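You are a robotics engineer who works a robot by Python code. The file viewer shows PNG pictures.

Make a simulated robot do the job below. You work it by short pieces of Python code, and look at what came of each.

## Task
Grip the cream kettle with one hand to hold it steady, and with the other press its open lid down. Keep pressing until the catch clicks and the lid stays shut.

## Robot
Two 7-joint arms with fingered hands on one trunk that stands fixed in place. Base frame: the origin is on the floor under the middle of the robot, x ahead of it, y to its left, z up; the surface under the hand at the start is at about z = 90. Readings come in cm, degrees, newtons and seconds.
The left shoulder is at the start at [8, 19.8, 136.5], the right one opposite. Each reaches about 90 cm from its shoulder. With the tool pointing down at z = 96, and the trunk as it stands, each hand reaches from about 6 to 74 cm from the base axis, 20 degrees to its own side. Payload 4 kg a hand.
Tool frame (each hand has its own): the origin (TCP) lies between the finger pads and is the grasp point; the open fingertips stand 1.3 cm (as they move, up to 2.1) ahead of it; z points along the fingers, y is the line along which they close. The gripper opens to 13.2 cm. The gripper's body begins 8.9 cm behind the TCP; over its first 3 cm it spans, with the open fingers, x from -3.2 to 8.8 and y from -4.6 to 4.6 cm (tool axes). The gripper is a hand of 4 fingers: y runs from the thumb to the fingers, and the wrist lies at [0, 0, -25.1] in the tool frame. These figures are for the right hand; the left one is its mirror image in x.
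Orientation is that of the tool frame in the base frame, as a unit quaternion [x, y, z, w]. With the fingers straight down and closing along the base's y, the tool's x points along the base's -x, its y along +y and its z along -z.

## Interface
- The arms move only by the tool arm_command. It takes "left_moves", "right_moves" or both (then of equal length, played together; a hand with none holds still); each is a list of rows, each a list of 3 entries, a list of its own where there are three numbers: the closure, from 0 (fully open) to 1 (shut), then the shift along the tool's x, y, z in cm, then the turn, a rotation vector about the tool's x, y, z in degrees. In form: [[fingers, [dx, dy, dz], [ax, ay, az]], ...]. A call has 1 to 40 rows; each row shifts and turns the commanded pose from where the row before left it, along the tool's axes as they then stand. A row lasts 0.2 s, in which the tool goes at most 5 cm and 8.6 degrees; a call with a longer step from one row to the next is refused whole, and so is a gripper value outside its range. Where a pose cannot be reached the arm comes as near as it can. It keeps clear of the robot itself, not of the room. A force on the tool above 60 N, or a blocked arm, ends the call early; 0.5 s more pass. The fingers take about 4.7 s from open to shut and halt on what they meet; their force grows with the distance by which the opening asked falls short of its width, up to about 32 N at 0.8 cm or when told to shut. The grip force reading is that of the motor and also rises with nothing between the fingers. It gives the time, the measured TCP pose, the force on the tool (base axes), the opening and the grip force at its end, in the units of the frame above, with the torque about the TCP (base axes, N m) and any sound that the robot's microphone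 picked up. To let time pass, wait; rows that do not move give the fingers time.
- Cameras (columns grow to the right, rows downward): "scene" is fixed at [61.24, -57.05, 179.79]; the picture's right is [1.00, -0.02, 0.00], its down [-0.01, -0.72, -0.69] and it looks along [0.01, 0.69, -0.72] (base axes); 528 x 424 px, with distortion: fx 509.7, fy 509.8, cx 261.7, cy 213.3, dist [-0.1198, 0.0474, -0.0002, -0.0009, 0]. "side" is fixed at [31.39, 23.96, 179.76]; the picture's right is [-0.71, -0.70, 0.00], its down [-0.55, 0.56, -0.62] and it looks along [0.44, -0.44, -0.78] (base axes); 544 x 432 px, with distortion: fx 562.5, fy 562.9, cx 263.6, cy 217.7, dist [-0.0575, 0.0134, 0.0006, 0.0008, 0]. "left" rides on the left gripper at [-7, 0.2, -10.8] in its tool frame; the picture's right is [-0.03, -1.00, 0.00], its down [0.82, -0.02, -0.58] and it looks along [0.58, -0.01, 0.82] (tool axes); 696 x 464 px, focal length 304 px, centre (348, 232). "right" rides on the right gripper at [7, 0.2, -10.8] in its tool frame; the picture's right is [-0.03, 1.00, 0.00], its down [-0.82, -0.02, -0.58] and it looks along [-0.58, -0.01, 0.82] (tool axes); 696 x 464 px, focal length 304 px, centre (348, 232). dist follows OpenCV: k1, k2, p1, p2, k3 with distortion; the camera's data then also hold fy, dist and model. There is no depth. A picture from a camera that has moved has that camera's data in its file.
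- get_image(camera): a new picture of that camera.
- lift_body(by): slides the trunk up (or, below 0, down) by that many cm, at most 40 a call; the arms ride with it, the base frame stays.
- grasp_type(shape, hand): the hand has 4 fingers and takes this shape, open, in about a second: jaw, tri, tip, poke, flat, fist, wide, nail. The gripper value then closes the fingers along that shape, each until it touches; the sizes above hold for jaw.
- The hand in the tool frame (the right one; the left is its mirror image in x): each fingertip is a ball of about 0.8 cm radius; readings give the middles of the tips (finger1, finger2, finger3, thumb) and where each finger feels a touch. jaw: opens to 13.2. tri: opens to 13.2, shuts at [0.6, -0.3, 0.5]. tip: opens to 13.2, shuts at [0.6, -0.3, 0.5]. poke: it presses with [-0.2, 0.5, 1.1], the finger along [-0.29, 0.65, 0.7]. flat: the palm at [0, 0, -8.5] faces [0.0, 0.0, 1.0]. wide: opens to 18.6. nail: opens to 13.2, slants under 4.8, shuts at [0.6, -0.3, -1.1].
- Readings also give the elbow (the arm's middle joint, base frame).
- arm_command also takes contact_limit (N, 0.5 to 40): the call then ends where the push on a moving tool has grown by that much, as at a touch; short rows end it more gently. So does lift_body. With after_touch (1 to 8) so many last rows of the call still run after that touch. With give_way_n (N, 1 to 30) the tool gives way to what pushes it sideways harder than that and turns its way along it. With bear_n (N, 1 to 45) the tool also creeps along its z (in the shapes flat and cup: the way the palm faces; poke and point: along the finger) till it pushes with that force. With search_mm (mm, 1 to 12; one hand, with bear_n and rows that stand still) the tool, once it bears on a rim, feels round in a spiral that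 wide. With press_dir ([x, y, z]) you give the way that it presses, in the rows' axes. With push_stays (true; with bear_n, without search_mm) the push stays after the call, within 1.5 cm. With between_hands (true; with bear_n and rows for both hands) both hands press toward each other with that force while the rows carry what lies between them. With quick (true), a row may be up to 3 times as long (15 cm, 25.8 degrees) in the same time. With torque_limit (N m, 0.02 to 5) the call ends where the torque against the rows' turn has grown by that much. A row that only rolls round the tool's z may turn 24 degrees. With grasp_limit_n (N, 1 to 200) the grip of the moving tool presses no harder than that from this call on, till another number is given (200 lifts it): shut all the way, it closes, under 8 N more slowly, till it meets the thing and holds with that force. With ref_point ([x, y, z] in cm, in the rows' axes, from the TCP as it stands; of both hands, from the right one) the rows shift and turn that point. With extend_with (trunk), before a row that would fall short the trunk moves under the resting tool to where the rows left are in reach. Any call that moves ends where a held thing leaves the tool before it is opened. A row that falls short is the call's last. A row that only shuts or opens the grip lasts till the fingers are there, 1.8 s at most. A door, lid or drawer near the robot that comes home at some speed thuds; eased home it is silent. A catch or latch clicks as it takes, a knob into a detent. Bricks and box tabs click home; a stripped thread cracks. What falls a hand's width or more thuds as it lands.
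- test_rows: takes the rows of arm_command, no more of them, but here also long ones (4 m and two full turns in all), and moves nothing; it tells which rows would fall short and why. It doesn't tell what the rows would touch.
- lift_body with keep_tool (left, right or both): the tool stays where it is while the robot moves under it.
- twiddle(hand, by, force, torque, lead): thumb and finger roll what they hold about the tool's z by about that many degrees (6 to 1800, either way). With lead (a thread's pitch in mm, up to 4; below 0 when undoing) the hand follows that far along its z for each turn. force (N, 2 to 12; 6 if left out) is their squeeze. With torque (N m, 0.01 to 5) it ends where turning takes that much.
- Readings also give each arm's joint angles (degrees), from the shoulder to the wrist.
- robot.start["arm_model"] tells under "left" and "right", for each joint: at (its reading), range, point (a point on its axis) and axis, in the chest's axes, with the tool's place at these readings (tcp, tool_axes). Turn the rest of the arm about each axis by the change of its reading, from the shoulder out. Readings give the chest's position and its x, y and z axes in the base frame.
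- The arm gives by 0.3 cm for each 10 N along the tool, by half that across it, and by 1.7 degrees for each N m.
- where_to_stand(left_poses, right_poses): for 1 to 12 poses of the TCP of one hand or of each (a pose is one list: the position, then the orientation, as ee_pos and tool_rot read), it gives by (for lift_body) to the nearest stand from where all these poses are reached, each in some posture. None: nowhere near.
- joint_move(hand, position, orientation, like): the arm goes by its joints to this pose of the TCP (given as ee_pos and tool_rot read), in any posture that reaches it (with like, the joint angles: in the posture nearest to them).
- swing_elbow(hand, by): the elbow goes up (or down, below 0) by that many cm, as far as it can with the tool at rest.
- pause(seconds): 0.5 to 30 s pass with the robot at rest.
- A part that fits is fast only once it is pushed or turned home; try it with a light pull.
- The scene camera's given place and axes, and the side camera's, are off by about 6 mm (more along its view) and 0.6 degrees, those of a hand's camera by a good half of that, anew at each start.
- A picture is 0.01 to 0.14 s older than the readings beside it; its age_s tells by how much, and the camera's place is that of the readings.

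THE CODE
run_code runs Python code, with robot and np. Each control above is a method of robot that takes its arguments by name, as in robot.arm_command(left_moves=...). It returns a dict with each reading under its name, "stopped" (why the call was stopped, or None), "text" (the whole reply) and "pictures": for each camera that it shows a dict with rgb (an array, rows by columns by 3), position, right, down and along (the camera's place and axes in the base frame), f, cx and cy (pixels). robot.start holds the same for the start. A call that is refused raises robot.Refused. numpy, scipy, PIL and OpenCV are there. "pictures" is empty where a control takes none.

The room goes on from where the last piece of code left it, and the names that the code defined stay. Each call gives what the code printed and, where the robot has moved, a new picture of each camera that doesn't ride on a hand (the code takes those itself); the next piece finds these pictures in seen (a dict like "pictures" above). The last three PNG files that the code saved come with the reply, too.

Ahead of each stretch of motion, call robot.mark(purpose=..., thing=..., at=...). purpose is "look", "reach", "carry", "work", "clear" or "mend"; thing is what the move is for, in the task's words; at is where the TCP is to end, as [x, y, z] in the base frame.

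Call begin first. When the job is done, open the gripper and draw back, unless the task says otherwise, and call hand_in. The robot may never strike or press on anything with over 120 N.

Request:
begin()

```text
The code runs in /workdir/runs/start0.
time: 0.0
left_ee_pos: [68.14, 19.72, 113.49]
left_tool_rot: [0.0, 1.0, 0.0, 0.0]
left_wrist_force: [0.4, 0.3, -0.7]
left_moment: [0.01, 0.0, -0.02]
left_gripper_width: 13.19
left_gripper_force: 0.0
left_shape: jaw
left_fingertips: [[-1.8, 7.36, 0.56], [1.78, 7.39, 0.51], [1.75, -7.41, 0.49], [-1.84, -7.36, 0.5]]
left_joint angles: [0.0, 55.1, 26.6, 35.8, 108.5, 161.0, -161.5]
left_elbow: [39.09, 19.94, 128.09]
right_ee_pos: [64.56, -40.33, 110.23]
right_tool_rot: [0.0, 1.0, 0.0, 0.0]
right_wrist_force: [-0.1, -0.4, 0.4]
right_moment: [-0.02, -0.01, -0.01]
right_gripper_width: 13.18
right_gripper_force: 0.0
right_shape: jaw
right_fingertips: [[1.87, 7.36, 0.43], [-1.84, 7.37, 0.54], [-1.73, -7.39, 0.48], [1.76, -7.37, 0.46]]
right_joint angles: [20.2, 58.5, 8.0, 51.9, 105.1, 164.8, -5.2]
right_elbow: [37.06, -30.43, 124.61]
trunk travel left (down, up): [-77.4, 6.6]
chest position: [0.5, -0.1, 136.5]
chest axes: [[1.0, 0.0, -0.004], [0.0, 1.0, 0.0007], [0.004, -0.0007, 1.0]]
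at 0 s; pictures: scene, side
```

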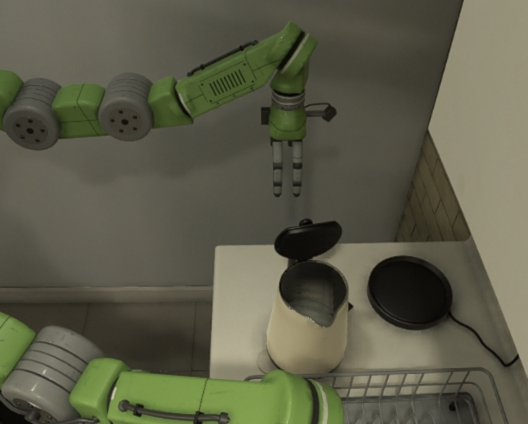

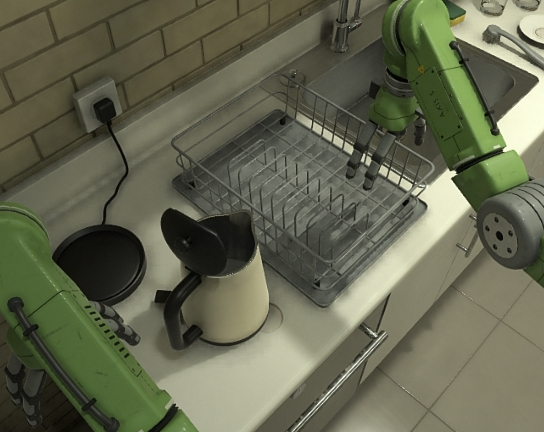

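```python
from PIL import Image
import cv2
print(robot.start.keys())
print(robot.start['arm_model'])
P={}
for c in ['scene','side','left','right']:
    r=robot.get_image(camera=c)
    P[c]=r['pictures'][c]
    print(c,{k:v for k,v in P[c].items() if k!='rgb'})
def up(img,box,s,name):
    x0,y0,x1,y1=box
    im=Image.fromarray(img).crop(box).resize(((x1-x0)*s,(y1-y0)*s),Image.BICUBIC)
    im.save(name)
up(P['scene']['rgb'],(240,200,380,390),6,'a.png')
up(P['side']['rgb'],(130,190,300,370),6,'b.png')
Image.fromarray(np.vstack([P['left']['rgb'],P['right']['rgb']])).save('c.png')
```

```text
dict_keys(['stopped', 'text', 'time', 'left_ee_pos', 'left_tool_rot', 'left_wrist_force', 'left_moment', 'left_gripper_width', 'left_gripper_force', 'left_shape', 'left_fingertips', 'left_joint angles', 'left_elbow', 'right_ee_pos', 'right_tool_rot', 'right_wrist_force', 'right_moment', 'right_gripper_width', 'right_gripper_force', 'right_shape', 'right_fingertips', 'right_joint angles', 'right_elbow', 'trunk travel left (down, up)', 'chest position', 'chest axes', 'pictures', 'arm_model'])
{'left': {'at': [0.0, 55.1, 26.61, 35.8, 108.49, 161.02, -161.5], 'range': [[-107.0, 107.0], [-66.0, 124.0], [-26.0, 95.0], [2.0, 147.0], [-164.0, 164.0], [-164.0, 164.0], [-172.0, 172.0]], 'point': [[7.42, 19.85, 10.04], [7.46, 19.85, 0.03], [21.27, 19.84, -9.52], [38.4, 19.84, -8.31], [48.72, 19.84, -6.96], [67.08, 19.85, 2.7], [67.13, 19.84, -4.3]], 'axis': [[-0.004, 0.0007, 1.0], [-0.0001, -1.0, 0.0007], [-0.0001, -1.0, 0.0007], [-0.0001, -1.0, 0.0007], [-0.8851, -0.0003, -0.4653], [-0.8249, 0.275, 0.494], [-0.0073, 0.0009, 1.0]], 'slides': [False, False, False, False, False, False, False], 'tcp': [67.27, 19.82, -22.44], 'tool_axes': [[-1.0, -0.0003, -0.0072], [-0.0003, 1.0, -0.0009], [0.0073, -0.0009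, -1.0]]}, 'right': {'at': [20.18, 58.51, 8.04, 51.87, 105.06, 164.76, -5.15], 'range': [[-107.0, 107.0], [-66.0, 124.0], [-26.0, 95.0], [2.0, 147.0], [-164.0, 164.0], [-164.0, 164.0], [-172.0, 172.0]], 'point': [[7.42, -19.65, 10.06], [7.46, -19.66, 0.06], [20.93, -24.61, -8.66], [36.75, -30.42, -11.96], [46.42, -33.97, -10.44], [63.5, -40.26, -0.49], [63.55, -40.26, -7.49]], 'axis': [[0.004, -0.0007, -1.0], [-0.345, -0.9386, -0.0007], [-0.345, -0.9386, -0.0007], [-0.345, -0.9386, -0.0007], [0.8235, -0.303, 0.4796], [0.8661, -0.0782, -0.4937], [0.0074, -0.0006, -1.0]], 'slides': [False, False, False, False, False, False, False], 'tcp': [63.69, -40.27, -25.63], 'tool_axes': [[-1.0, 0.0002, -0.0074], [0.0002, 1.0, -0.0006], [0.0074, -0.0006, -1.0]]}}
scene {'position': array([ 61.24, -57.05, 179.79]), 'right': array([ 0.9999, -0.0172,  0.    ]), 'down': array([-0.0125, -0.7246, -0.6891]), 'along': array([ 0.0119,  0.689 , -0.7247]), 'f': 509.7, 'cx': 261.7, 'cy': 213.3, 'fy': 509.8, 'dist': array([-0.1198,  0.0474, -0.0002, -0.0009,  0.    ]), 'model': 'radial', 'age_s': 0.044}
side {'position': array([ 31.39,  23.96, 179.76]), 'right': array([-0.7103, -0.7039,  0.    ]), 'down': array([-0.5505,  0.5556, -0.6231]), 'along': array([ 0.4386, -0.4426, -0.7821]), 'f': 562.5, 'cx': 263.6, 'cy': 217.7, 'fy': 562.9, 'dist': array([-0.0575,  0.0134,  0.0006,  0.0008,  0.    ]), 'model': 'radial', 'age_s': 0.047}
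left {'position': array([ 75.28,  19.74, 124.37]), 'right': array([ 2.510e-02, -9.997e-01, -6.000e-04]), 'down': array([-0.8152, -0.0209,  0.5788]), 'along': array([-0.5786, -0.014 , -0.8155]), 'f': 304.4, 'cx': 348.0, 'cy': 232.0, 'age_s': 0.044}
right {'position': array([ 57.58, -40.34, 121.12]), 'right': array([2.640e-02, 9.997e-01, 2.000e-04]), 'down': array([ 0.8172, -0.0217,  0.5759]), 'along': array([ 0.5758, -0.0151, -0.8175]), 'f': 304.4, 'cx': 348.0, 'cy': 232.0, 'age_s': 0.02}
at 0 s; pictures: a.png, b.png, c.png
```

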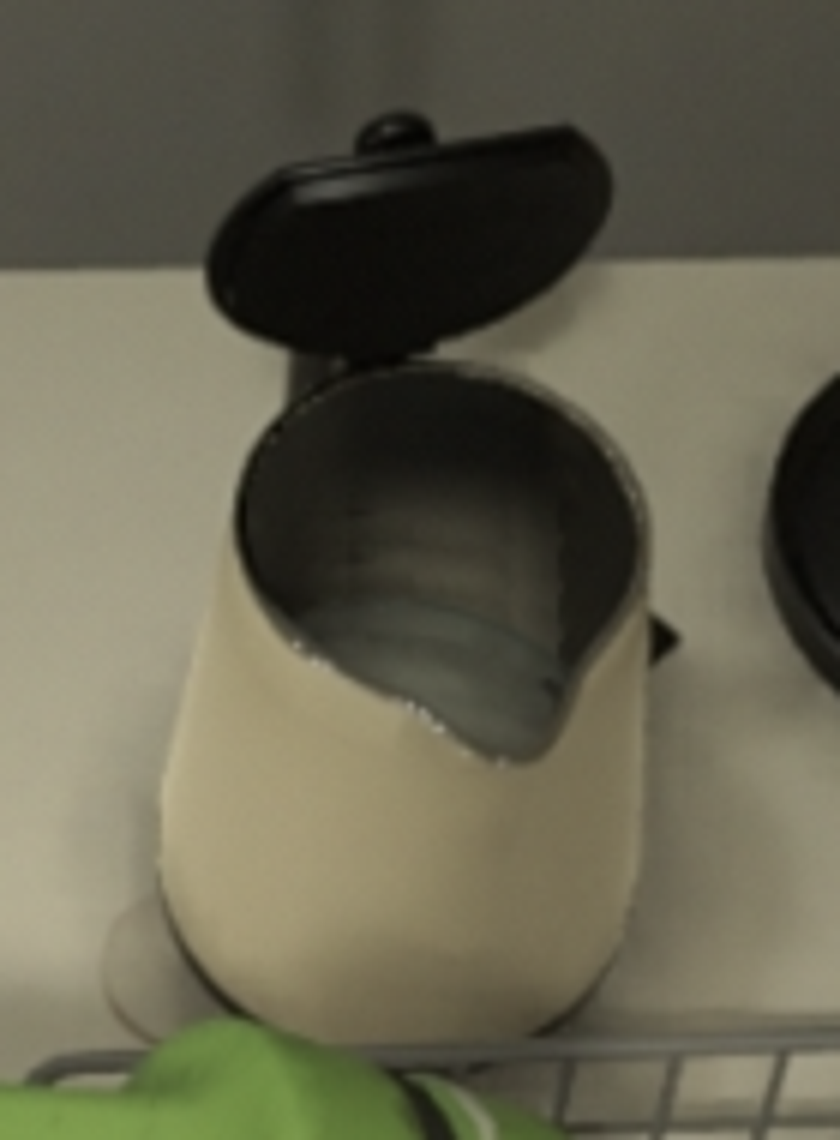

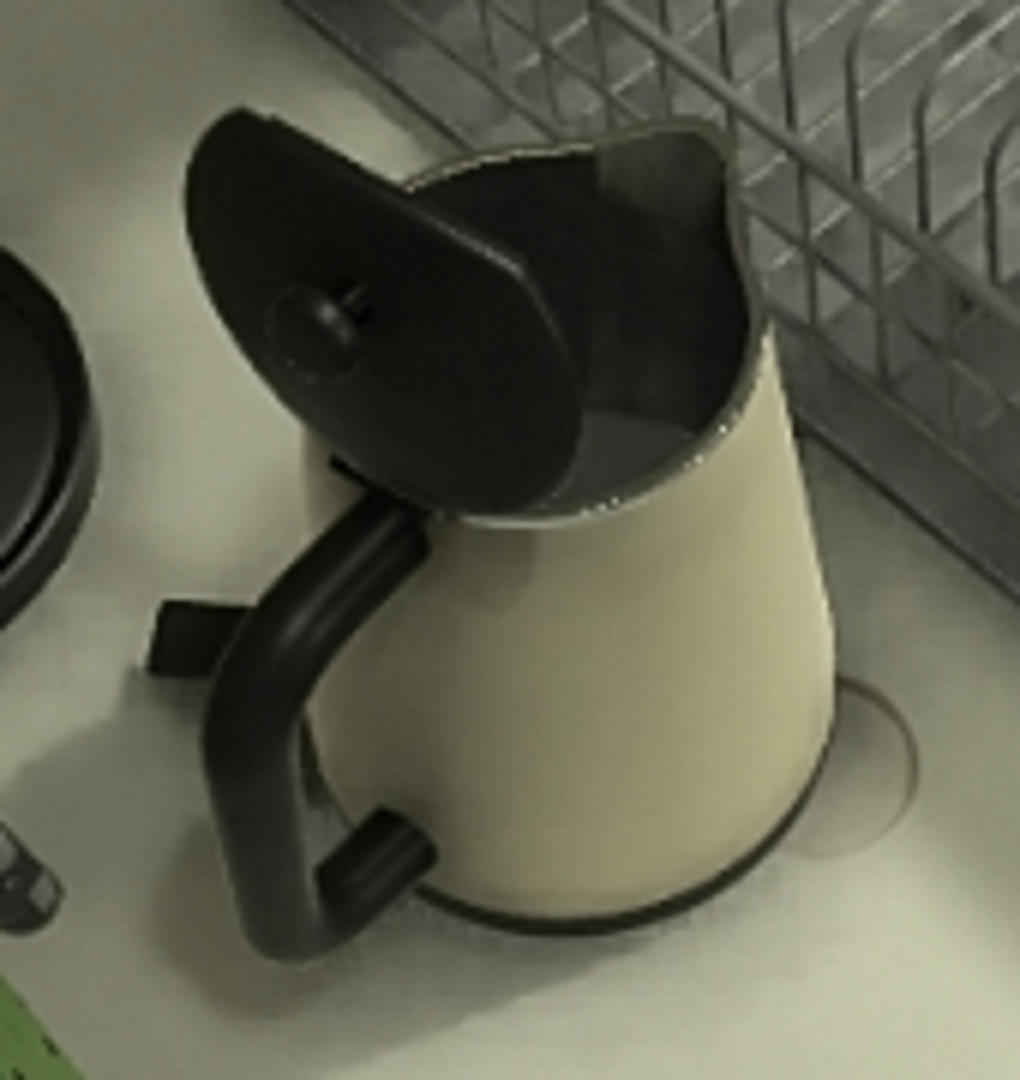

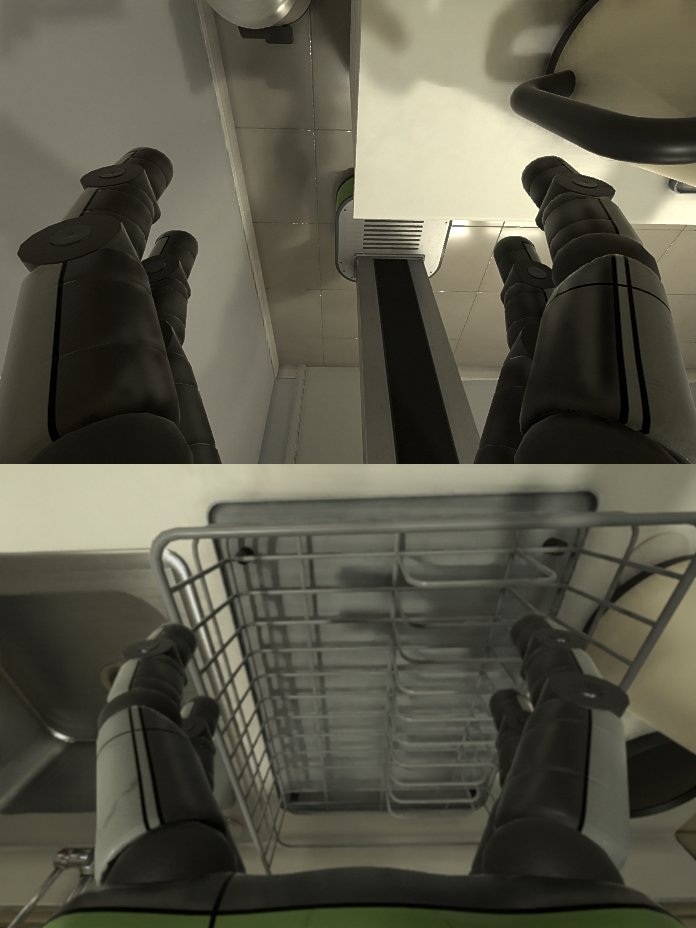

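```python
from scipy.spatial.transform import Rotation as Rot
from scipy.optimize import least_squares
np.set_printoptions(precision=2,suppress=True)
def KM(c): return np.array([[c['f'],0,c['cx']],[0,c.get('fy',c['f']),c['cy']],[0,0,1.]])
def RM(c): return np.array([c['right'],c['down'],c['along']],float)
def ray(c,uv):
    d=np.array(c.get('dist',np.zeros(5)),float)
    p=cv2.undistortPoints(np.array([[uv]],float),KM(c),d)[0,0]
    v=RM(c).T@np.array([p[0],p[1],1.]); return np.array(c['position'],float),v/np.linalg.norm(v)
def proj(c,X):
    X=np.atleast_2d(np.array(X,float)); Y=(X-np.array(c['position']))@RM(c).T
    d=np.array(c.get('dist',np.zeros(5)),float)
    return cv2.projectPoints(Y.reshape(-1,1,3),np.zeros(3),np.zeros(3),KM(c),d)[0][:,0]
def tri(obs):
    A=np.zeros((3,3));b=np.zeros(3);rs=[]
    for c,uv in obs:
        o,v=ray(c,uv);M=np.eye(3)-np.outer(v,v);A+=M;b+=M@o;rs.append((o,M))
    X=np.linalg.solve(A,b);return X,[float(np.linalg.norm(M@(X-o))) for o,M in rs]
def onz(c,uv,z):
    o,v=ray(c,uv);return o+v*(z-o[2])/v[2]
sa=lambda x,y:(240+x/6-.5,200+y/6-.5)
sb=lambda x,y:(130+x/6-.5,190+y/6-.5)
S,D=P['scene'],P['side']
for n,a,b in [('spout',(522,765),(712,122)),('lidnear',(280,170),(525,265)),('lidfar',(570,125),(243,110)),('knob',(397,140),(310,330)),('switch',(678,637),(160,602))]:
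    print(n,tri([(S,sa(*a)),(D,sb(*b))]))
rimS=[(240,510),(260,440),(320,385),(420,362),(520,385),(600,440),(645,520),(640,590),(260,590),(305,650),(360,685)]
rimD=[(410,187),(480,160),(550,148),(770,310),(755,380),(720,435),(660,480),(600,508),(520,522),(460,518)]
def circ(c,r,z):
    t=np.linspace(0,2*np.pi,720);return np.c_[c[0]+r*np.cos(t),c[1]+r*np.sin(t),z+0*t]
def res(p,A,B):
    out=[]
    for cam,pts,f in ((S,A,sa),(D,B,sb)):
        for q in pts:
            X=onz(cam,f(*q),p[3]);out.append(np.linalg.norm(X[:2]-p[:2])-p[2])
    return out
r=least_squares(res,[68,-3,6,108],args=(rimS,rimD));print(r.x,r.fun)
baseS=[(165,905),(195,970),(240,1015),(560,1030),(605,980)]
baseD=[(420,900),(480,925),(560,935),(650,920),(740,875),(800,810),(828,750)]
r=least_squares(res,[68,-3,8,90],args=(baseS,baseD));print(r.x,r.fun)
for uv in [(215,246),(470,240),(210,370)]:print(onz(S,uv,90))
up(P['left']['rgb'],(448,0,696,240),4,'a.png')
up(P['right']['rgb'],(496,40,696,400),3,'b.png')
up(P['side']['rgb'],(0,0,544,432),2,'c.png')
```

```text
spout (array([ 72.76, -15.08, 109.9 ]), [0.6534710008651675, 0.653471000865145])
lidnear (array([ 66.5 ,  -3.46, 120.45]), [0.5708138058083375, 0.5708138058083332])
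lidfar (array([ 74.32,  -1.89, 120.41]), [0.5911721654160851, 0.5911721654161031])
knob (array([ 70.06,  -0.  , 117.86]), [0.6518000229788627, 0.6518000229788601])
switch (array([81.32, -0.02, 92.89]), [0.7858846107210135, 0.7858846107210299])
[ 71.07  -7.66   5.68 110.1 ] [ 0.33  0.36  0.25 -0.09 -0.5  -0.59 -0.4  -0.24  0.32  0.44  0.46  0.67
  0.37  0.21 -0.61 -0.71 -0.61 -0.45 -0.12  0.29  0.61]
[71.24 -7.32  7.8  91.46] [ 0.6   0.66  0.55 -0.02 -0.27  0.35  0.18 -0.06 -0.32 -0.48 -0.59 -0.6 ]
[51.83 18.15 90.  ]
[111.77  18.77  90.  ]
[ 52.2  -12.57  90.  ]
at 0 s; pictures: a.png, b.png, c.png
```

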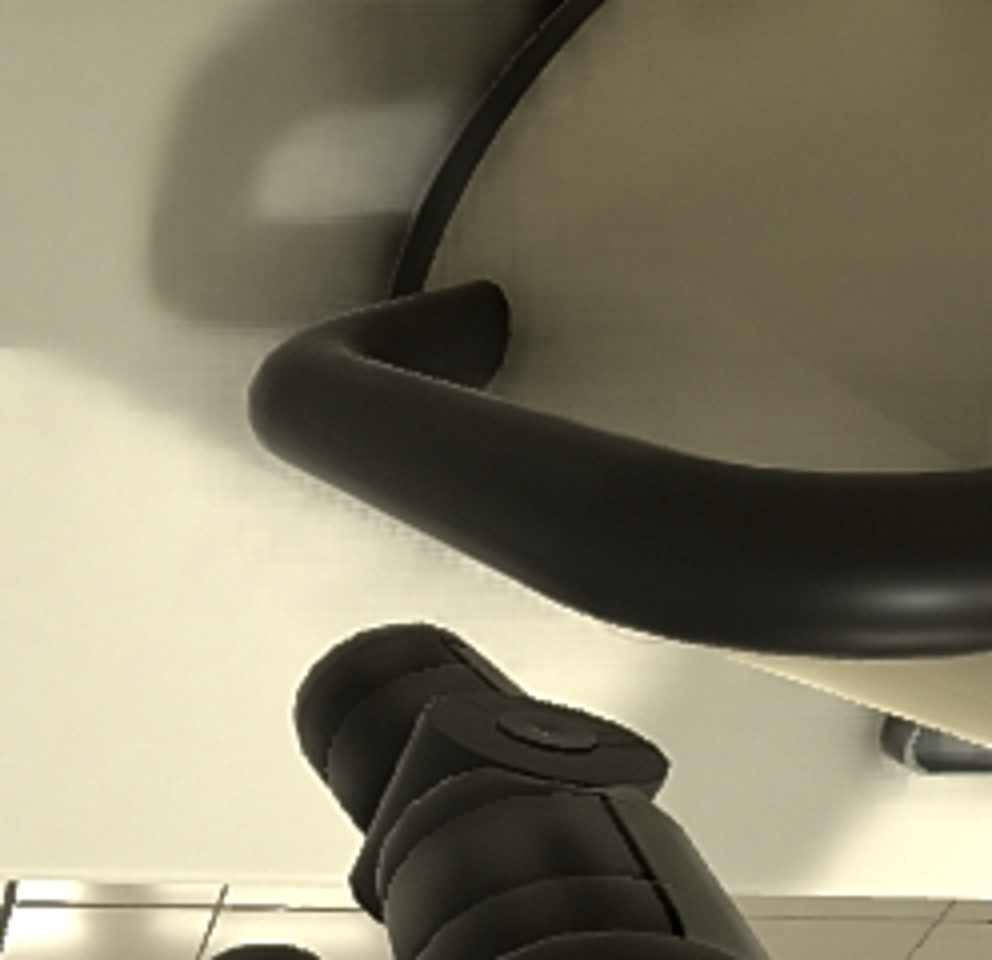

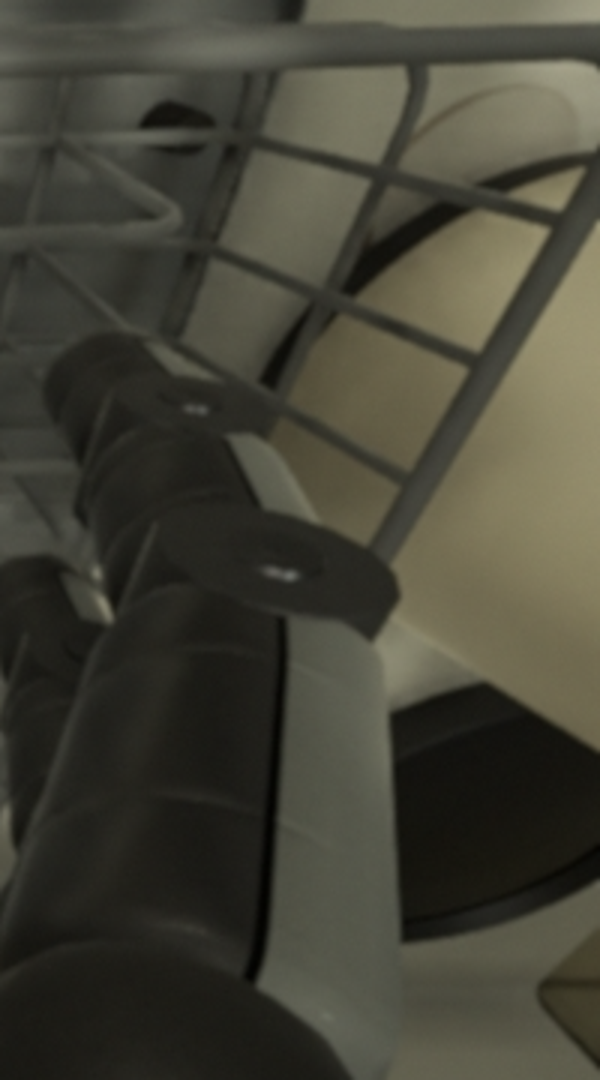

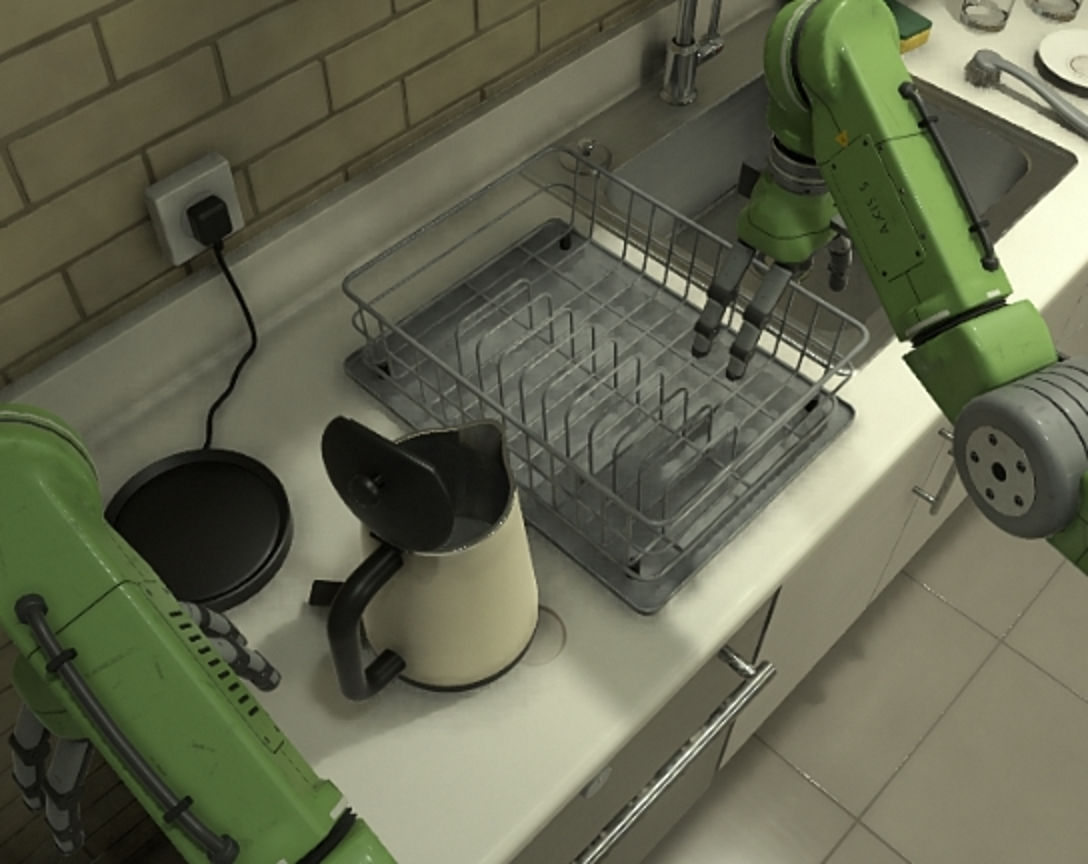

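```python
from PIL import ImageDraw
st=robot.start
def tips(r,h):
    return np.array(r[h+'_ee_pos'])+Rot.from_quat(r[h+'_tool_rot']).apply(np.array(r[h+'_fingertips']))
def ov(cam,box,s,pts,name=None,gam=0.7,rad=3):
    x0,y0,x1,y1=box
    img=(255*(cam['rgb']/255.)**gam).astype(np.uint8)
    im=Image.fromarray(img).crop(box).resize(((x1-x0)*s,(y1-y0)*s),Image.BICUBIC)
    d=ImageDraw.Draw(im)
    if len(pts):
      for u,v in proj(cam,pts):
        x=(u+.5-x0)*s;y=(v+.5-y0)*s
        d.ellipse([x-rad,y-rad,x+rad,y+rad],outline='red')
    if name: im.save(name)
    return im
T=np.vstack([tips(st,'left'),tips(st,'right')]);print(T,proj(S,T),proj(D,T))
ov(S,(250,130,330,210),10,T,'a.png')
ov(D,(0,290,160,432),6,T,'b.png')
ov(D,(335,100,435,200),9,T,'c.png')
```

```text
[[ 69.94  27.08 112.93]
 [ 66.36  27.11 112.98]
 [ 66.39  12.31 113.  ]
 [ 69.98  12.36 112.99]
 [ 62.69 -32.97 109.8 ]
 [ 66.4  -32.96 109.69]
 [ 66.29 -47.72 109.75]
 [ 62.8  -47.7  109.77]] [[296.29 141.74]
 [279.23 141.61]
 [282.64 190.55]
 [301.57 190.19]
 [269.26 440.81]
 [296.6  440.41]
 [302.78 563.58]
 [273.3  564.15]] [[ 22.3  398.76]
 [ 37.48 419.56]
 [135.51 339.78]
 [118.77 322.56]
 [370.57 186.1 ]
 [353.13 175.05]
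 [404.82 132.88]
 [420.7  142.34]]
at 0 s; pictures: a.png, b.png, c.png
```

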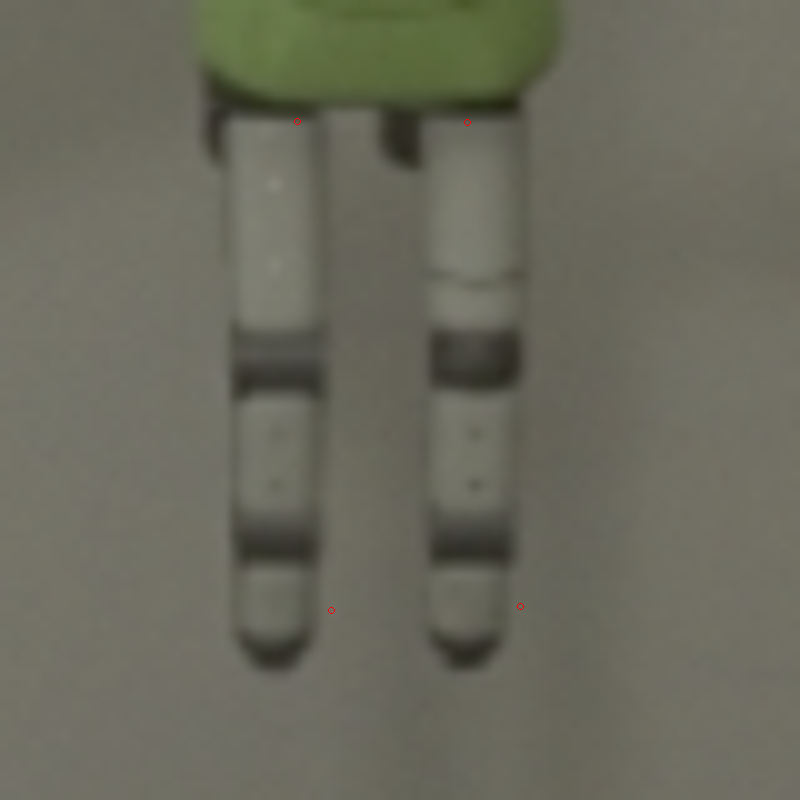

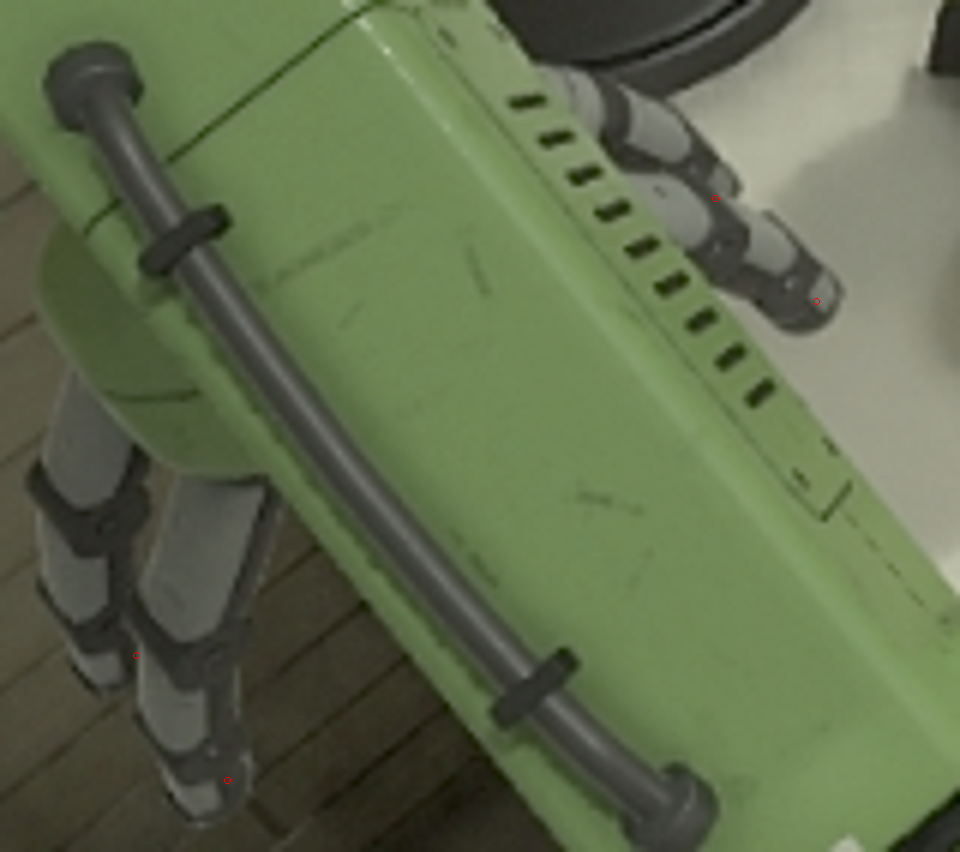

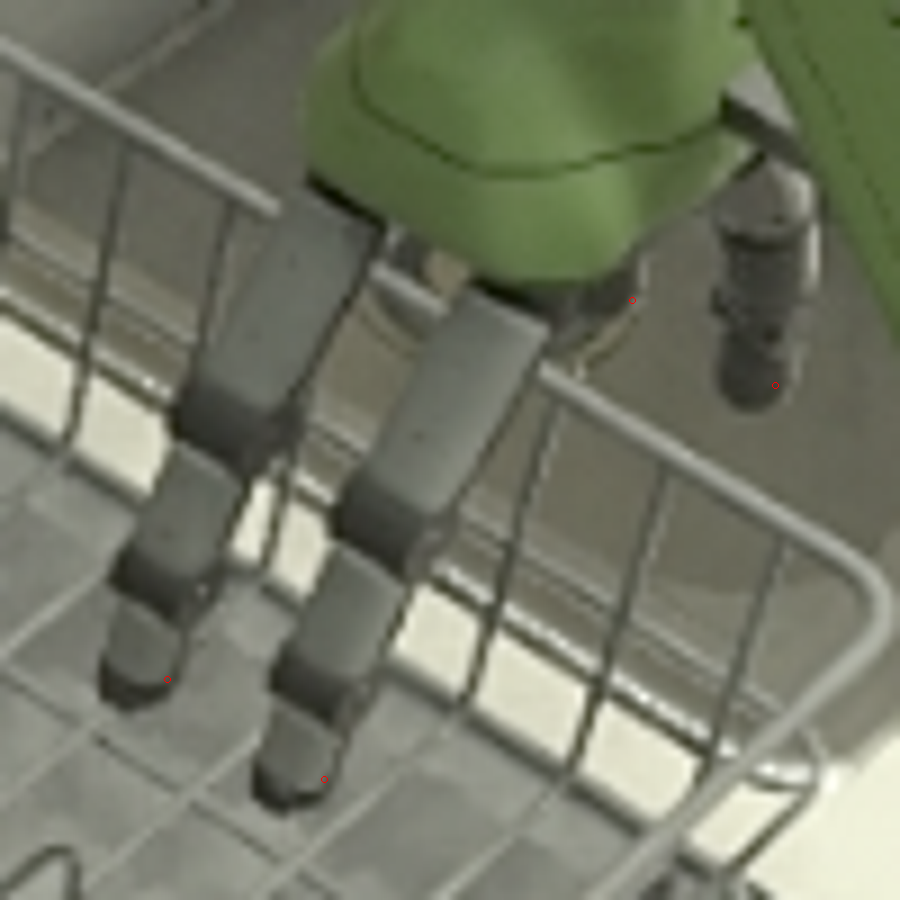

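```python
def adj(c,p):
    c=dict(c);R=Rot.from_rotvec(np.radians(p[3:6]))
    c['position']=np.array(c['position'])+p[:3]
    for k in ('right','down','along'):c[k]=R.apply(c[k])
    return c
cv=lambda x0,y0,s:(lambda x,y:(x0+x/s-.5,y0+y/s-.5))
f1=cv(250,130,10);f2=cv(0,290,6);f3=cv(335,100,9)
kS=[(T[2],f1(275,632)),(T[3],f1(464,630)),(T[0],f1(414,135)),(T[1],f1(240,135))]
kD=[(T[4],f3(292,772)),(T[5],f3(137,670)),(T[7],f3(753,377)),(T[0],f2(105,662)),(T[1],f2(205,790)),(T[2],f2(806,298))]
sh=[(sa(522,765),sb(712,122)),(sa(280,170),sb(525,265)),(sa(570,125),sb(243,110)),(sa(678,637),sb(160,602))]
def R_(p):
    s=adj(P['scene'],p[:6]);d=adj(P['side'],p[6:12]);o=list(p[:12]/0.6)
    for X,uv in kS:o+=list((proj(s,X)[0]-uv)/0.7)
    for X,uv in kD:o+=list((proj(d,X)[0]-uv)/0.7)
    for a,b in sh:o.append(tri([(s,a),(d,b)])[1][0]/0.1)
    for cam,pts,f in ((s,rimS,sa),(d,rimD,sb)):
        for q in pts:
            X=onz(cam,f(*q),p[15]);o.append((np.linalg.norm(X[:2]-p[12:14])-p[14])/0.2)
    for cam,pts,f in ((s,baseS,sa),(d,baseD,sb)):
        for q in pts:
            X=onz(cam,f(*q),p[17]);o.append((np.linalg.norm(X[:2]-p[12:14])-p[16])/0.2)
    return o
r=least_squares(R_,[0]*12+[71,-7.5,5.7,110,7.8,90]);print(r.x,r.fun)
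cal=r.x.copy()
S=adj(P['scene'],cal[:6]);D=adj(P['side'],cal[6:12])
for n,a,b in [('spout',(522,765),(712,122)),('lidnear',(280,170),(525,265)),('lidfar',(570,125),(243,110)),('knob',(397,145),(312,330)),('switch',(678,637),(160,602)),('hingefar',(435,350),(335,462))]:
    print(n,tri([(S,sa(*a)),(D,sb(*b))]))
L=P['left'];fl=cv(448,0,4)
print('handle low corner',tri([(L,fl(305,395)),(D,sb(290,920))]))
print('handle low root',tri([(L,fl(495,335)),(D,sb(410,838))]))
print('handle up corner',tri([(L,fl(720,555)),(D,sb(255,720))]))
for uv in [(600,0),(500,100),(440,180),(392,290)]:
    X=onz(L,fl(uv[0]-(30 if uv[1]==0 else 0),uv[1]),cal[17]);print(X,np.linalg.norm(X[:2]-cal[12:14]))
```

```text
[  0.05   0.08   0.31   0.04  -0.14  -0.65   0.39   0.35  -0.55  -0.39
   0.21  -0.47  71.5   -7.34   5.77 109.76   7.87  91.45] [ 0.08  0.14  0.52  0.07 -0.23 -1.08  0.65  0.58 -0.92 -0.64  0.35 -0.78
  0.49 -0.52  0.47 -0.92 -0.32  0.56  0.22  0.52  1.24 -0.25  0.78  0.19
 -0.84 -0.03  1.49  0.04 -0.17 -0.51 -1.89  0.94  0.49  0.28  0.41  0.53
 -0.67  0.18  0.67  0.29 -0.7  -0.68  0.05  0.21 -1.04 -0.3   0.19 -0.23
 -0.27  0.52  1.19  0.33 -0.01 -0.55 -0.22  0.29  0.76 -0.42 -0.17 -0.49
  0.3  -0.02  0.07  0.15  0.07 -0.08  0.15  0.15  0.29]
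spout (array([ 72.94, -15.19, 109.92]), [0.0485475892126452, 0.048547589212653265])
lidnear (array([ 66.79,  -3.47, 120.46]), [0.0275441789564746, 0.027544178956443805])
lidfar (array([ 74.64,  -2.  , 120.38]), [0.04054867341403717, 0.04054867341403891])
knob (array([ 70.4 ,  -0.15, 117.75]), [0.03845423928064823, 0.038454239280649095])
switch (array([81.6 , -0.33, 92.96]), [0.05263153546526343, 0.05263153546526047])
hingefar (array([ 71.95,  -1.09, 109.8 ]), [0.026659195331622934, 0.026659195331627125])
handle low corner (array([69.77,  4.29, 95.83]), [0.0683825351038462, 0.06838253510385434])
handle low root (array([70.57, -0.56, 93.5 ]), [0.38517511875476595, 0.3851751187547817])
handle up corner (array([ 69.73,   3.79, 106.76]), [0.39035374294723674, 0.3903537429472358])
[76.95 -1.   91.45] 8.361990249436522
[75.16 -0.3  91.45] 7.933653012120723
[73.62  0.39 91.45] 8.01724277933981
[71.35  0.59 91.45] 7.932530995537109
at 0 s; pictures: none, as the robot has not moved
```

```python
AM=robot.start['arm_model']
CH=np.array(st['chest position']);CA=np.array(st['chest axes']).T
def fk(h,q):
    m=AM[h];R=np.eye(3);t=np.zeros(3);pts=[]
    for i in range(7):
        a=np.array(m['axis'][i]);a=a/np.linalg.norm(a);p=np.array(m['point'][i])
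        pts.append(CH+CA@(R@p+t))
        Ri=Rot.from_rotvec(a*np.radians(q[i]-m['at'][i])).as_matrix()
        t=R@(p-Ri@p)+t;R=R@Ri
    return CH+CA@(R@np.array(m['tcp'])+t),Rot.from_matrix(CA@R@np.array(m['tool_axes']).T),np.array(pts)
def ik(h,p,R,q0,w=0.01):
    lo,hi=np.array(AM[h]['range']).T;q0=np.clip(q0,lo+.01,hi-.01)
    def f(q):
        a,b,_=fk(h,q);return np.r_[a-p,np.degrees((b*R.inv()).as_rotvec())*.5,w*(q-q0)]
    r=least_squares(f,q0,bounds=(lo,hi));return r.x,np.linalg.norm(r.fun[:6])
KC=np.array([71.5,-7.34,0]);ang=np.radians(10.3)
H=np.array([-np.sin(ang),np.cos(ang),0]);A_=np.array([np.cos(ang),np.sin(ang),0]);Z=np.array([0,0,1.])
def Rgrip(tilt,yaw,camup):
    h=Rot.from_euler('z',yaw,degrees=True).apply(H)
    z=-h*np.cos(np.radians(tilt))-Z*np.sin(np.radians(tilt))
    x=Z-z*(Z@z);x/=np.linalg.norm(x)
    if camup:x=-x
    return Rot.from_matrix(np.c_[x,np.cross(z,x),z])
def pose(r,h):return np.array(r[h+'_ee_pos'],float),Rot.from_quat(r[h+'_tool_rot'])
def rows_from(p0,R0,way):
    rows=[];p,R=p0,R0
    for g,pn,Rn in way:
        rows.append([float(g),[float(v) for v in R.inv().apply(pn-p)],[float(v) for v in np.degrees((R.inv()*Rn).as_rotvec())]]);p,R=pn,Rn
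    return rows
def slerp(Ra,Rb,t):return Ra*Rot.from_rotvec((Ra.inv()*Rb).as_rotvec()*t)
pL,RL=pose(st,'left');pR,RR=pose(st,'right')
G=KC+H*11.7+Z*101.5
for camup in (1,0):
  for tilt in (0,20,35):
    for yaw in (0,20):
        Rg=Rgrip(tilt,yaw,camup);pre=G-Rg.apply([0,0,8])
        q=np.array(st['left_joint angles']);worst=0;way=[]
        for t in np.linspace(0,1,21)[1:]:
            p=pL+(pre-pL)*t;R=slerp(RL,Rg,t);q,e=ik('left',p,R,q);worst=max(worst,e);way.append((0,p,R))
        q,e=ik('left',G,Rg,q);way.append((0,G,Rg))
        print(camup,tilt,yaw,round(np.degrees((RL.inv()*Rg).magnitude())),q,round(worst,2),round(e,2),fk('left',q)[2][3])
        if tilt==20: print('   ',robot.test_rows(left_moves=rows_from(pL,RL,way))['text'])
print(onz(L,(236,128),0),onz(S,(100,303),0))
print('counter corner',tri([(L,(356,218)),(S,(215,246))]))
```

```text
1 0 0 114 [  -7.07   37.88  -12.09  109.22  164.    127.83 -172.  ] 30.14 29.26 [ 28.66  17.18 109.71]
1 0 20 104 [  7.17  41.61 -25.33  66.61 115.53 -79.26  14.77] 23.6 0.01 [ 27.12  22.16 108.85]
1 20 0 102 [  -8.39   39.52  -12.11  101.39  164.    122.4  -172.  ] 22.02 21.28 [ 29.34  16.59 110.31]
    left hand would fall short: row 11, 12, 13, 14, 15, 16, 17, 18, 19, 20, 21 (row 11: joint 5 at its end (1 is at the shoulder); short by 0.7 cm and 6.0 degrees; another posture of the arm reaches the last pose; with extend_with the robot looks for a place from which the rows are in reach)
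left fingertips at the last pose, as now bent (base frame): [[76.7, 4.4, 103.1], [76.5, 5.7, 99.8], [61.9, 3.0, 99.7], [62.1, 1.8, 103.1]]
1 20 20 89 [  -8.95   34.15  -12.12  107.66  164.    110.81 -160.51] 16.38 17.37 [ 26.79  16.78 108.4 ]
    left hand would fall short: row 12, 13, 14, 15, 16, 17, 18, 19, 20, 21 (row 12: joint 5 at its end (1 is at the shoulder); short by 0.8 cm and 6.0 degrees; another posture of the arm reaches the last pose; with extend_with the robot looks for a place from which the rows are in reach)
left fingertips at the last pose, as now bent (base frame): [[76.1, 7.0, 103.2], [75.5, 8.1, 99.8], [62.7, 0.6, 99.8], [63.4, -0.5, 103.1]]
1 35 0 94 [  -9.28   41.68  -12.13   94.    164.    118.11 -172.  ] 17.02 16.0 [ 30.25  16.11 111.14]
1 35 20 79 [  -5.72   40.01  -12.13   97.35  164.    118.47 -171.89] 9.65 11.02 [ 29.68  17.57 110.5 ]
0 0 0 126 [ 12.99  60.29 -12.06  45.41 164.   164.   -79.56] 20.47 23.75 [ 36.71  26.38 119.69]
0 0 20 139 [  7.48  72.75 -26.     2.   131.94 -90.16 163.02] 25.28 2.09 [ 38.43  23.75 122.65]
0 20 0 117 [  7.95  52.04 -12.09  73.   164.   157.72 -51.23] 13.75 17.48 [ 34.49  23.45 115.63]
    left hand would fall short: row 7, 8, 9, 10, 11, 12, 13, 14, 15, 16, 17, 18, 19, 20, 21 (row 7: the arm is stretched; short by 0.4 cm and 3.0 degrees; another posture of the arm reaches the last pose; with extend_with the robot looks for a place from which the rows are in reach)
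left fingertips at the last pose, as now bent (base frame): [[61.9, 3.0, 99.8], [62.1, 1.8, 103.2], [76.7, 4.4, 103.2], [76.5, 5.7, 99.8]]
0 20 20 132 [ -8.95  34.17 -12.11 107.65 164.   110.85  19.45] 16.1 17.36 [ 26.8   16.78 108.41]
    left hand would fall short: row 11, 12, 13, 14, 15, 16, 17, 18, 19, 20, 21 (row 11: joint 5 at its end (1 is at the shoulder); short by 0.4 cm and 3.0 degrees; another posture of the arm reaches the last pose; with extend_with the robot looks for a place from which the rows are in reach)
left fingertips at the last pose, as now bent (base frame): [[62.7, 0.6, 99.8], [63.3, -0.5, 103.1], [76.1, 7.0, 103.1], [75.5, 8.1, 99.8]]
0 35 0 111 [  0.96  51.09 -12.1   77.89 164.   140.43 -30.96] 8.56 11.67 [ 34.39  20.19 115.18]
0 35 20 128 [ -5.73  40.03 -12.13  97.34 164.   118.49   8.1 ] 8.82 11.02 [ 29.69  17.57 110.5 ]
[37.3  64.06  0.  ] [-3.21 63.91  0.  ]
counter corner (array([53.13, 18.26, 90.27]), [0.24769690208455095, 0.24769690208454548])
at 0 s; pictures: scene, side
```

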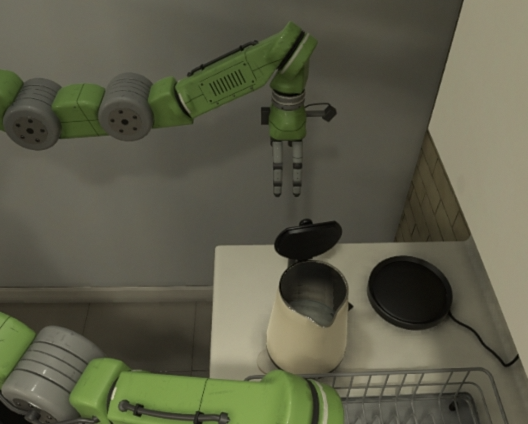

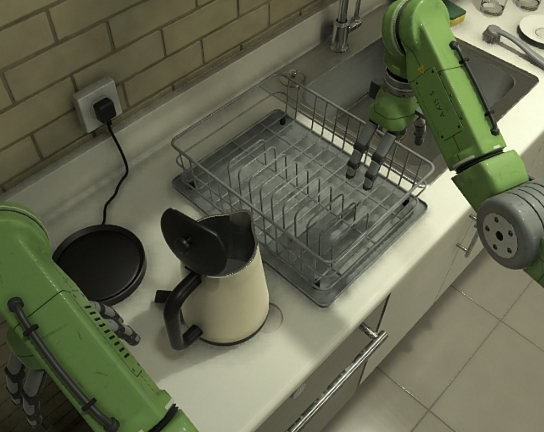

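```python
def onplane(c,uv,off=0):
    o,v=ray(c,uv);X=o+v*((KC+A_*off-o)@A_)/(v@A_);return np.array([(X-KC)@H,X[2]])
for q in [(395,520),(350,565),(300,620),(268,675),(253,735),(262,820),(280,900),(300,925),(350,895),(405,840)]:print(q,onplane(D,sb(*q)),onplane(D,sb(*q),.3))
def K(a,r,z):return KC+A_*a+H*r+Z*z
pts=[K(.3,*onplane(D,sb(*q),.3)) for q in [(395,520),(350,565),(300,620),(268,675),(253,735),(262,820),(280,900),(300,925),(350,895),(405,840)]]
ov(L,(448,0,696,240),4,pts,'a.png');ov(D,(130,190,300,370),6,pts,'b.png',gam=.5)
G=K(.3,10.5,106.5)
for tilt in (45,50,55,60):
    for yaw in (0,-8):
        Rg=Rgrip(tilt,yaw,0);pre=G-Rg.apply([0,0,8])
        q=np.array(st['left_joint angles']);worst=0;way=[]
        for t in np.linspace(0,1,21)[1:]:
            p=pL+(pre-pL)*t;R=slerp(RL,Rg,t);q,e=ik('left',p,R,q);worst=max(worst,e);way.append((0,p,R))
        q,e=ik('left',G,Rg,q);way.append((0,G,Rg))
        print(tilt,yaw,round(np.degrees((RL.inv()*Rg).magnitude())),q,round(worst,2),round(e,2),fk('left',q)[2][3:6])
        print('   ',robot.test_rows(left_moves=rows_from(pL,RL,way))['text'])
```

```text
(395, 520) [  5.9  108.36] [  5.61 107.73]
(350, 565) [  7.65 108.58] [  7.38 107.94]
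(300, 620) [  9.58 108.63] [  9.32 107.99]
(268, 675) [ 10.93 107.91] [ 10.68 107.27]
(253, 735) [ 11.81 106.27] [ 11.57 105.62]
(262, 820) [ 12.18 102.46] [ 11.94 101.77]
(280, 900) [12.25 98.13] [12.02 97.4 ]
(300, 925) [11.81 95.91] [11.57 95.16]
(350, 895) [ 9.88 94.5 ] [ 9.63 93.74]
(405, 840) [ 7.51 93.96] [ 7.24 93.19]
45 0 107 [ -1.89  56.19 -12.11  74.68 164.   136.62 -25.11] 3.46 6.3 [[ 36.16  18.82 117.62]
 [ 46.45  18.48 119.15]
 [ 64.63  17.89 129.13]]
    left hand would fall short: row 17, 18, 19, 20, 21 (row 17: joint 5 at its end (1 is at the shoulder); short by 0.3 cm and 3.0 degrees; another posture of the arm reaches the last pose; with extend_with the robot looks for a place from which the rows are in reach)
left fingertips at the last pose, as now bent (base frame): [[62.3, 2.6, 105.0], [62.7, 0.1, 107.5], [77.3, 2.8, 107.6], [76.8, 5.3, 105.0]]
45 -8 100 [ -0.99  59.93 -12.1   66.6  164.   140.01 -36.66] 3.42 6.13 [[ 37.35  19.24 119.5 ]
 [ 47.73  19.06 120.25]
 [ 66.62  18.74 128.83]]
    left hand would fall short: row 17, 18, 19, 20, 21 (row 17: joint 5 at its end (1 is at the shoulder); short by 0.6 cm and 5.0 degrees; another posture of the arm reaches the last pose; with extend_with the robot looks for a place from which the rows are in reach)
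left fingertips at the last pose, as now bent (base frame): [[62.3, 3.7, 105.0], [62.4, 1.2, 107.5], [77.1, 1.7, 107.5], [77.1, 4.3, 105.0]]
50 0 106 [ -2.72  57.5  -12.13  71.57 164.   133.61 -23.87] 1.42 4.24 [[ 36.57  18.39 118.26]
 [ 46.9   17.9  119.47]
 [ 65.37  17.03 128.87]]
    left hand would fall short: row 20, 21 (row 20: joint 5 at its end (1 is at the shoulder); short by 0.9 cm and 8.0 degrees; another posture of the arm reaches the last pose; with extend_with the robot looks for a place from which the rows are in reach)
left fingertips at the last pose, as now bent (base frame): [[62.2, 2.8, 105.1], [62.7, 0.1, 107.4], [77.3, 2.7, 107.4], [76.8, 5.5, 105.1]]
50 -8 99 [ -2.07  61.19 -12.11  63.91 164.   136.23 -34.59] 1.58 4.22 [[ 37.7   18.67 120.14]
 [ 48.09  18.29 120.64]
 [ 67.18  17.61 128.74]]
    left hand would fall short: row 19, 20, 21 (row 19: joint 5 at its end (1 is at the shoulder); short by 0.5 cm and 4.0 degrees; another posture of the arm reaches the last pose; with extend_with the robot looks for a place from which the rows are in reach)
left fingertips at the last pose, as now bent (base frame): [[62.2, 3.9, 105.1], [62.4, 1.1, 107.4], [77.1, 1.7, 107.4], [77.0, 4.4, 105.1]]
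55 0 105 [ -3.5   59.23 -11.9   67.3  164.   130.53 -22.88] 0.01 2.22 [[ 37.12  17.96 119.19]
 [ 47.48  17.33 119.98]
 [ 66.3   16.19 128.62]]
    left hand would fall short: row 21 (row 21: joint 5 at its end (1 is at the shoulder); short by 5.5 cm and 0.0 degrees; another posture of the arm reaches the last pose; with extend_with the robot looks for a place from which the rows are in reach)
left fingertips at the last pose, as now bent (base frame): [[62.2, 2.9, 105.2], [62.8, 0.0, 107.3], [77.3, 2.7, 107.3], [76.8, 5.6, 105.2]]
55 -8 97 [ -3.08  63.   -11.96  59.84 164.   132.37 -32.92] 0.02 2.34 [[ 38.2   18.12 121.13]
 [ 48.59  17.56 121.24]
 [ 67.95  16.53 128.63]]
    left hand would fall short: row 21 (row 21: joint 5 at its end (1 is at the shoulder); short by 6.0 cm and 0.0 degrees; another posture of the arm reaches the last pose; with extend_with the robot looks for a place from which the rows are in reach)
left fingertips at the last pose, as now bent (base frame): [[62.3, 3.9, 105.2], [62.4, 1.0, 107.3], [77.2, 1.6, 107.3], [77.0, 4.6, 105.2]]
60 0 104 [ -4.3   61.7  -11.37  61.22 164.   127.12 -22.02] 0.01 0.28 [[ 37.88  17.5  120.61]
 [ 48.26  16.72 120.84]
 [ 67.5   15.28 128.45]]
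    every row is in reach
left fingertips at the last pose, as now bent (base frame): [[62.2, 3.0, 105.3], [62.7, -0.1, 107.1], [77.3, 2.6, 107.1], [76.7, 5.7, 105.3]]
60 -8 96 [ -4.09  65.88 -11.79  53.7  164.   128.07 -31.45] 0.01 0.56 [[ 38.92  17.53 122.72]
 [ 49.29  16.79 122.27]
 [ 68.99  15.39 128.6 ]]
    left hand would fall short: row 21 (row 21: joint 5 at its end (1 is at the shoulder); short by 0.8 cm and 0.0 degrees; another posture of the arm reaches the last pose; with extend_with the robot looks for a place from which the rows are in reach)
left fingertips at the last pose, as now bent (base frame): [[62.2, 4.1, 105.3], [62.4, 0.9, 107.1], [77.2, 1.5, 107.1], [77.0, 4.7, 105.3]]
at 0 s; pictures: scene, side, a.png, b.png
```

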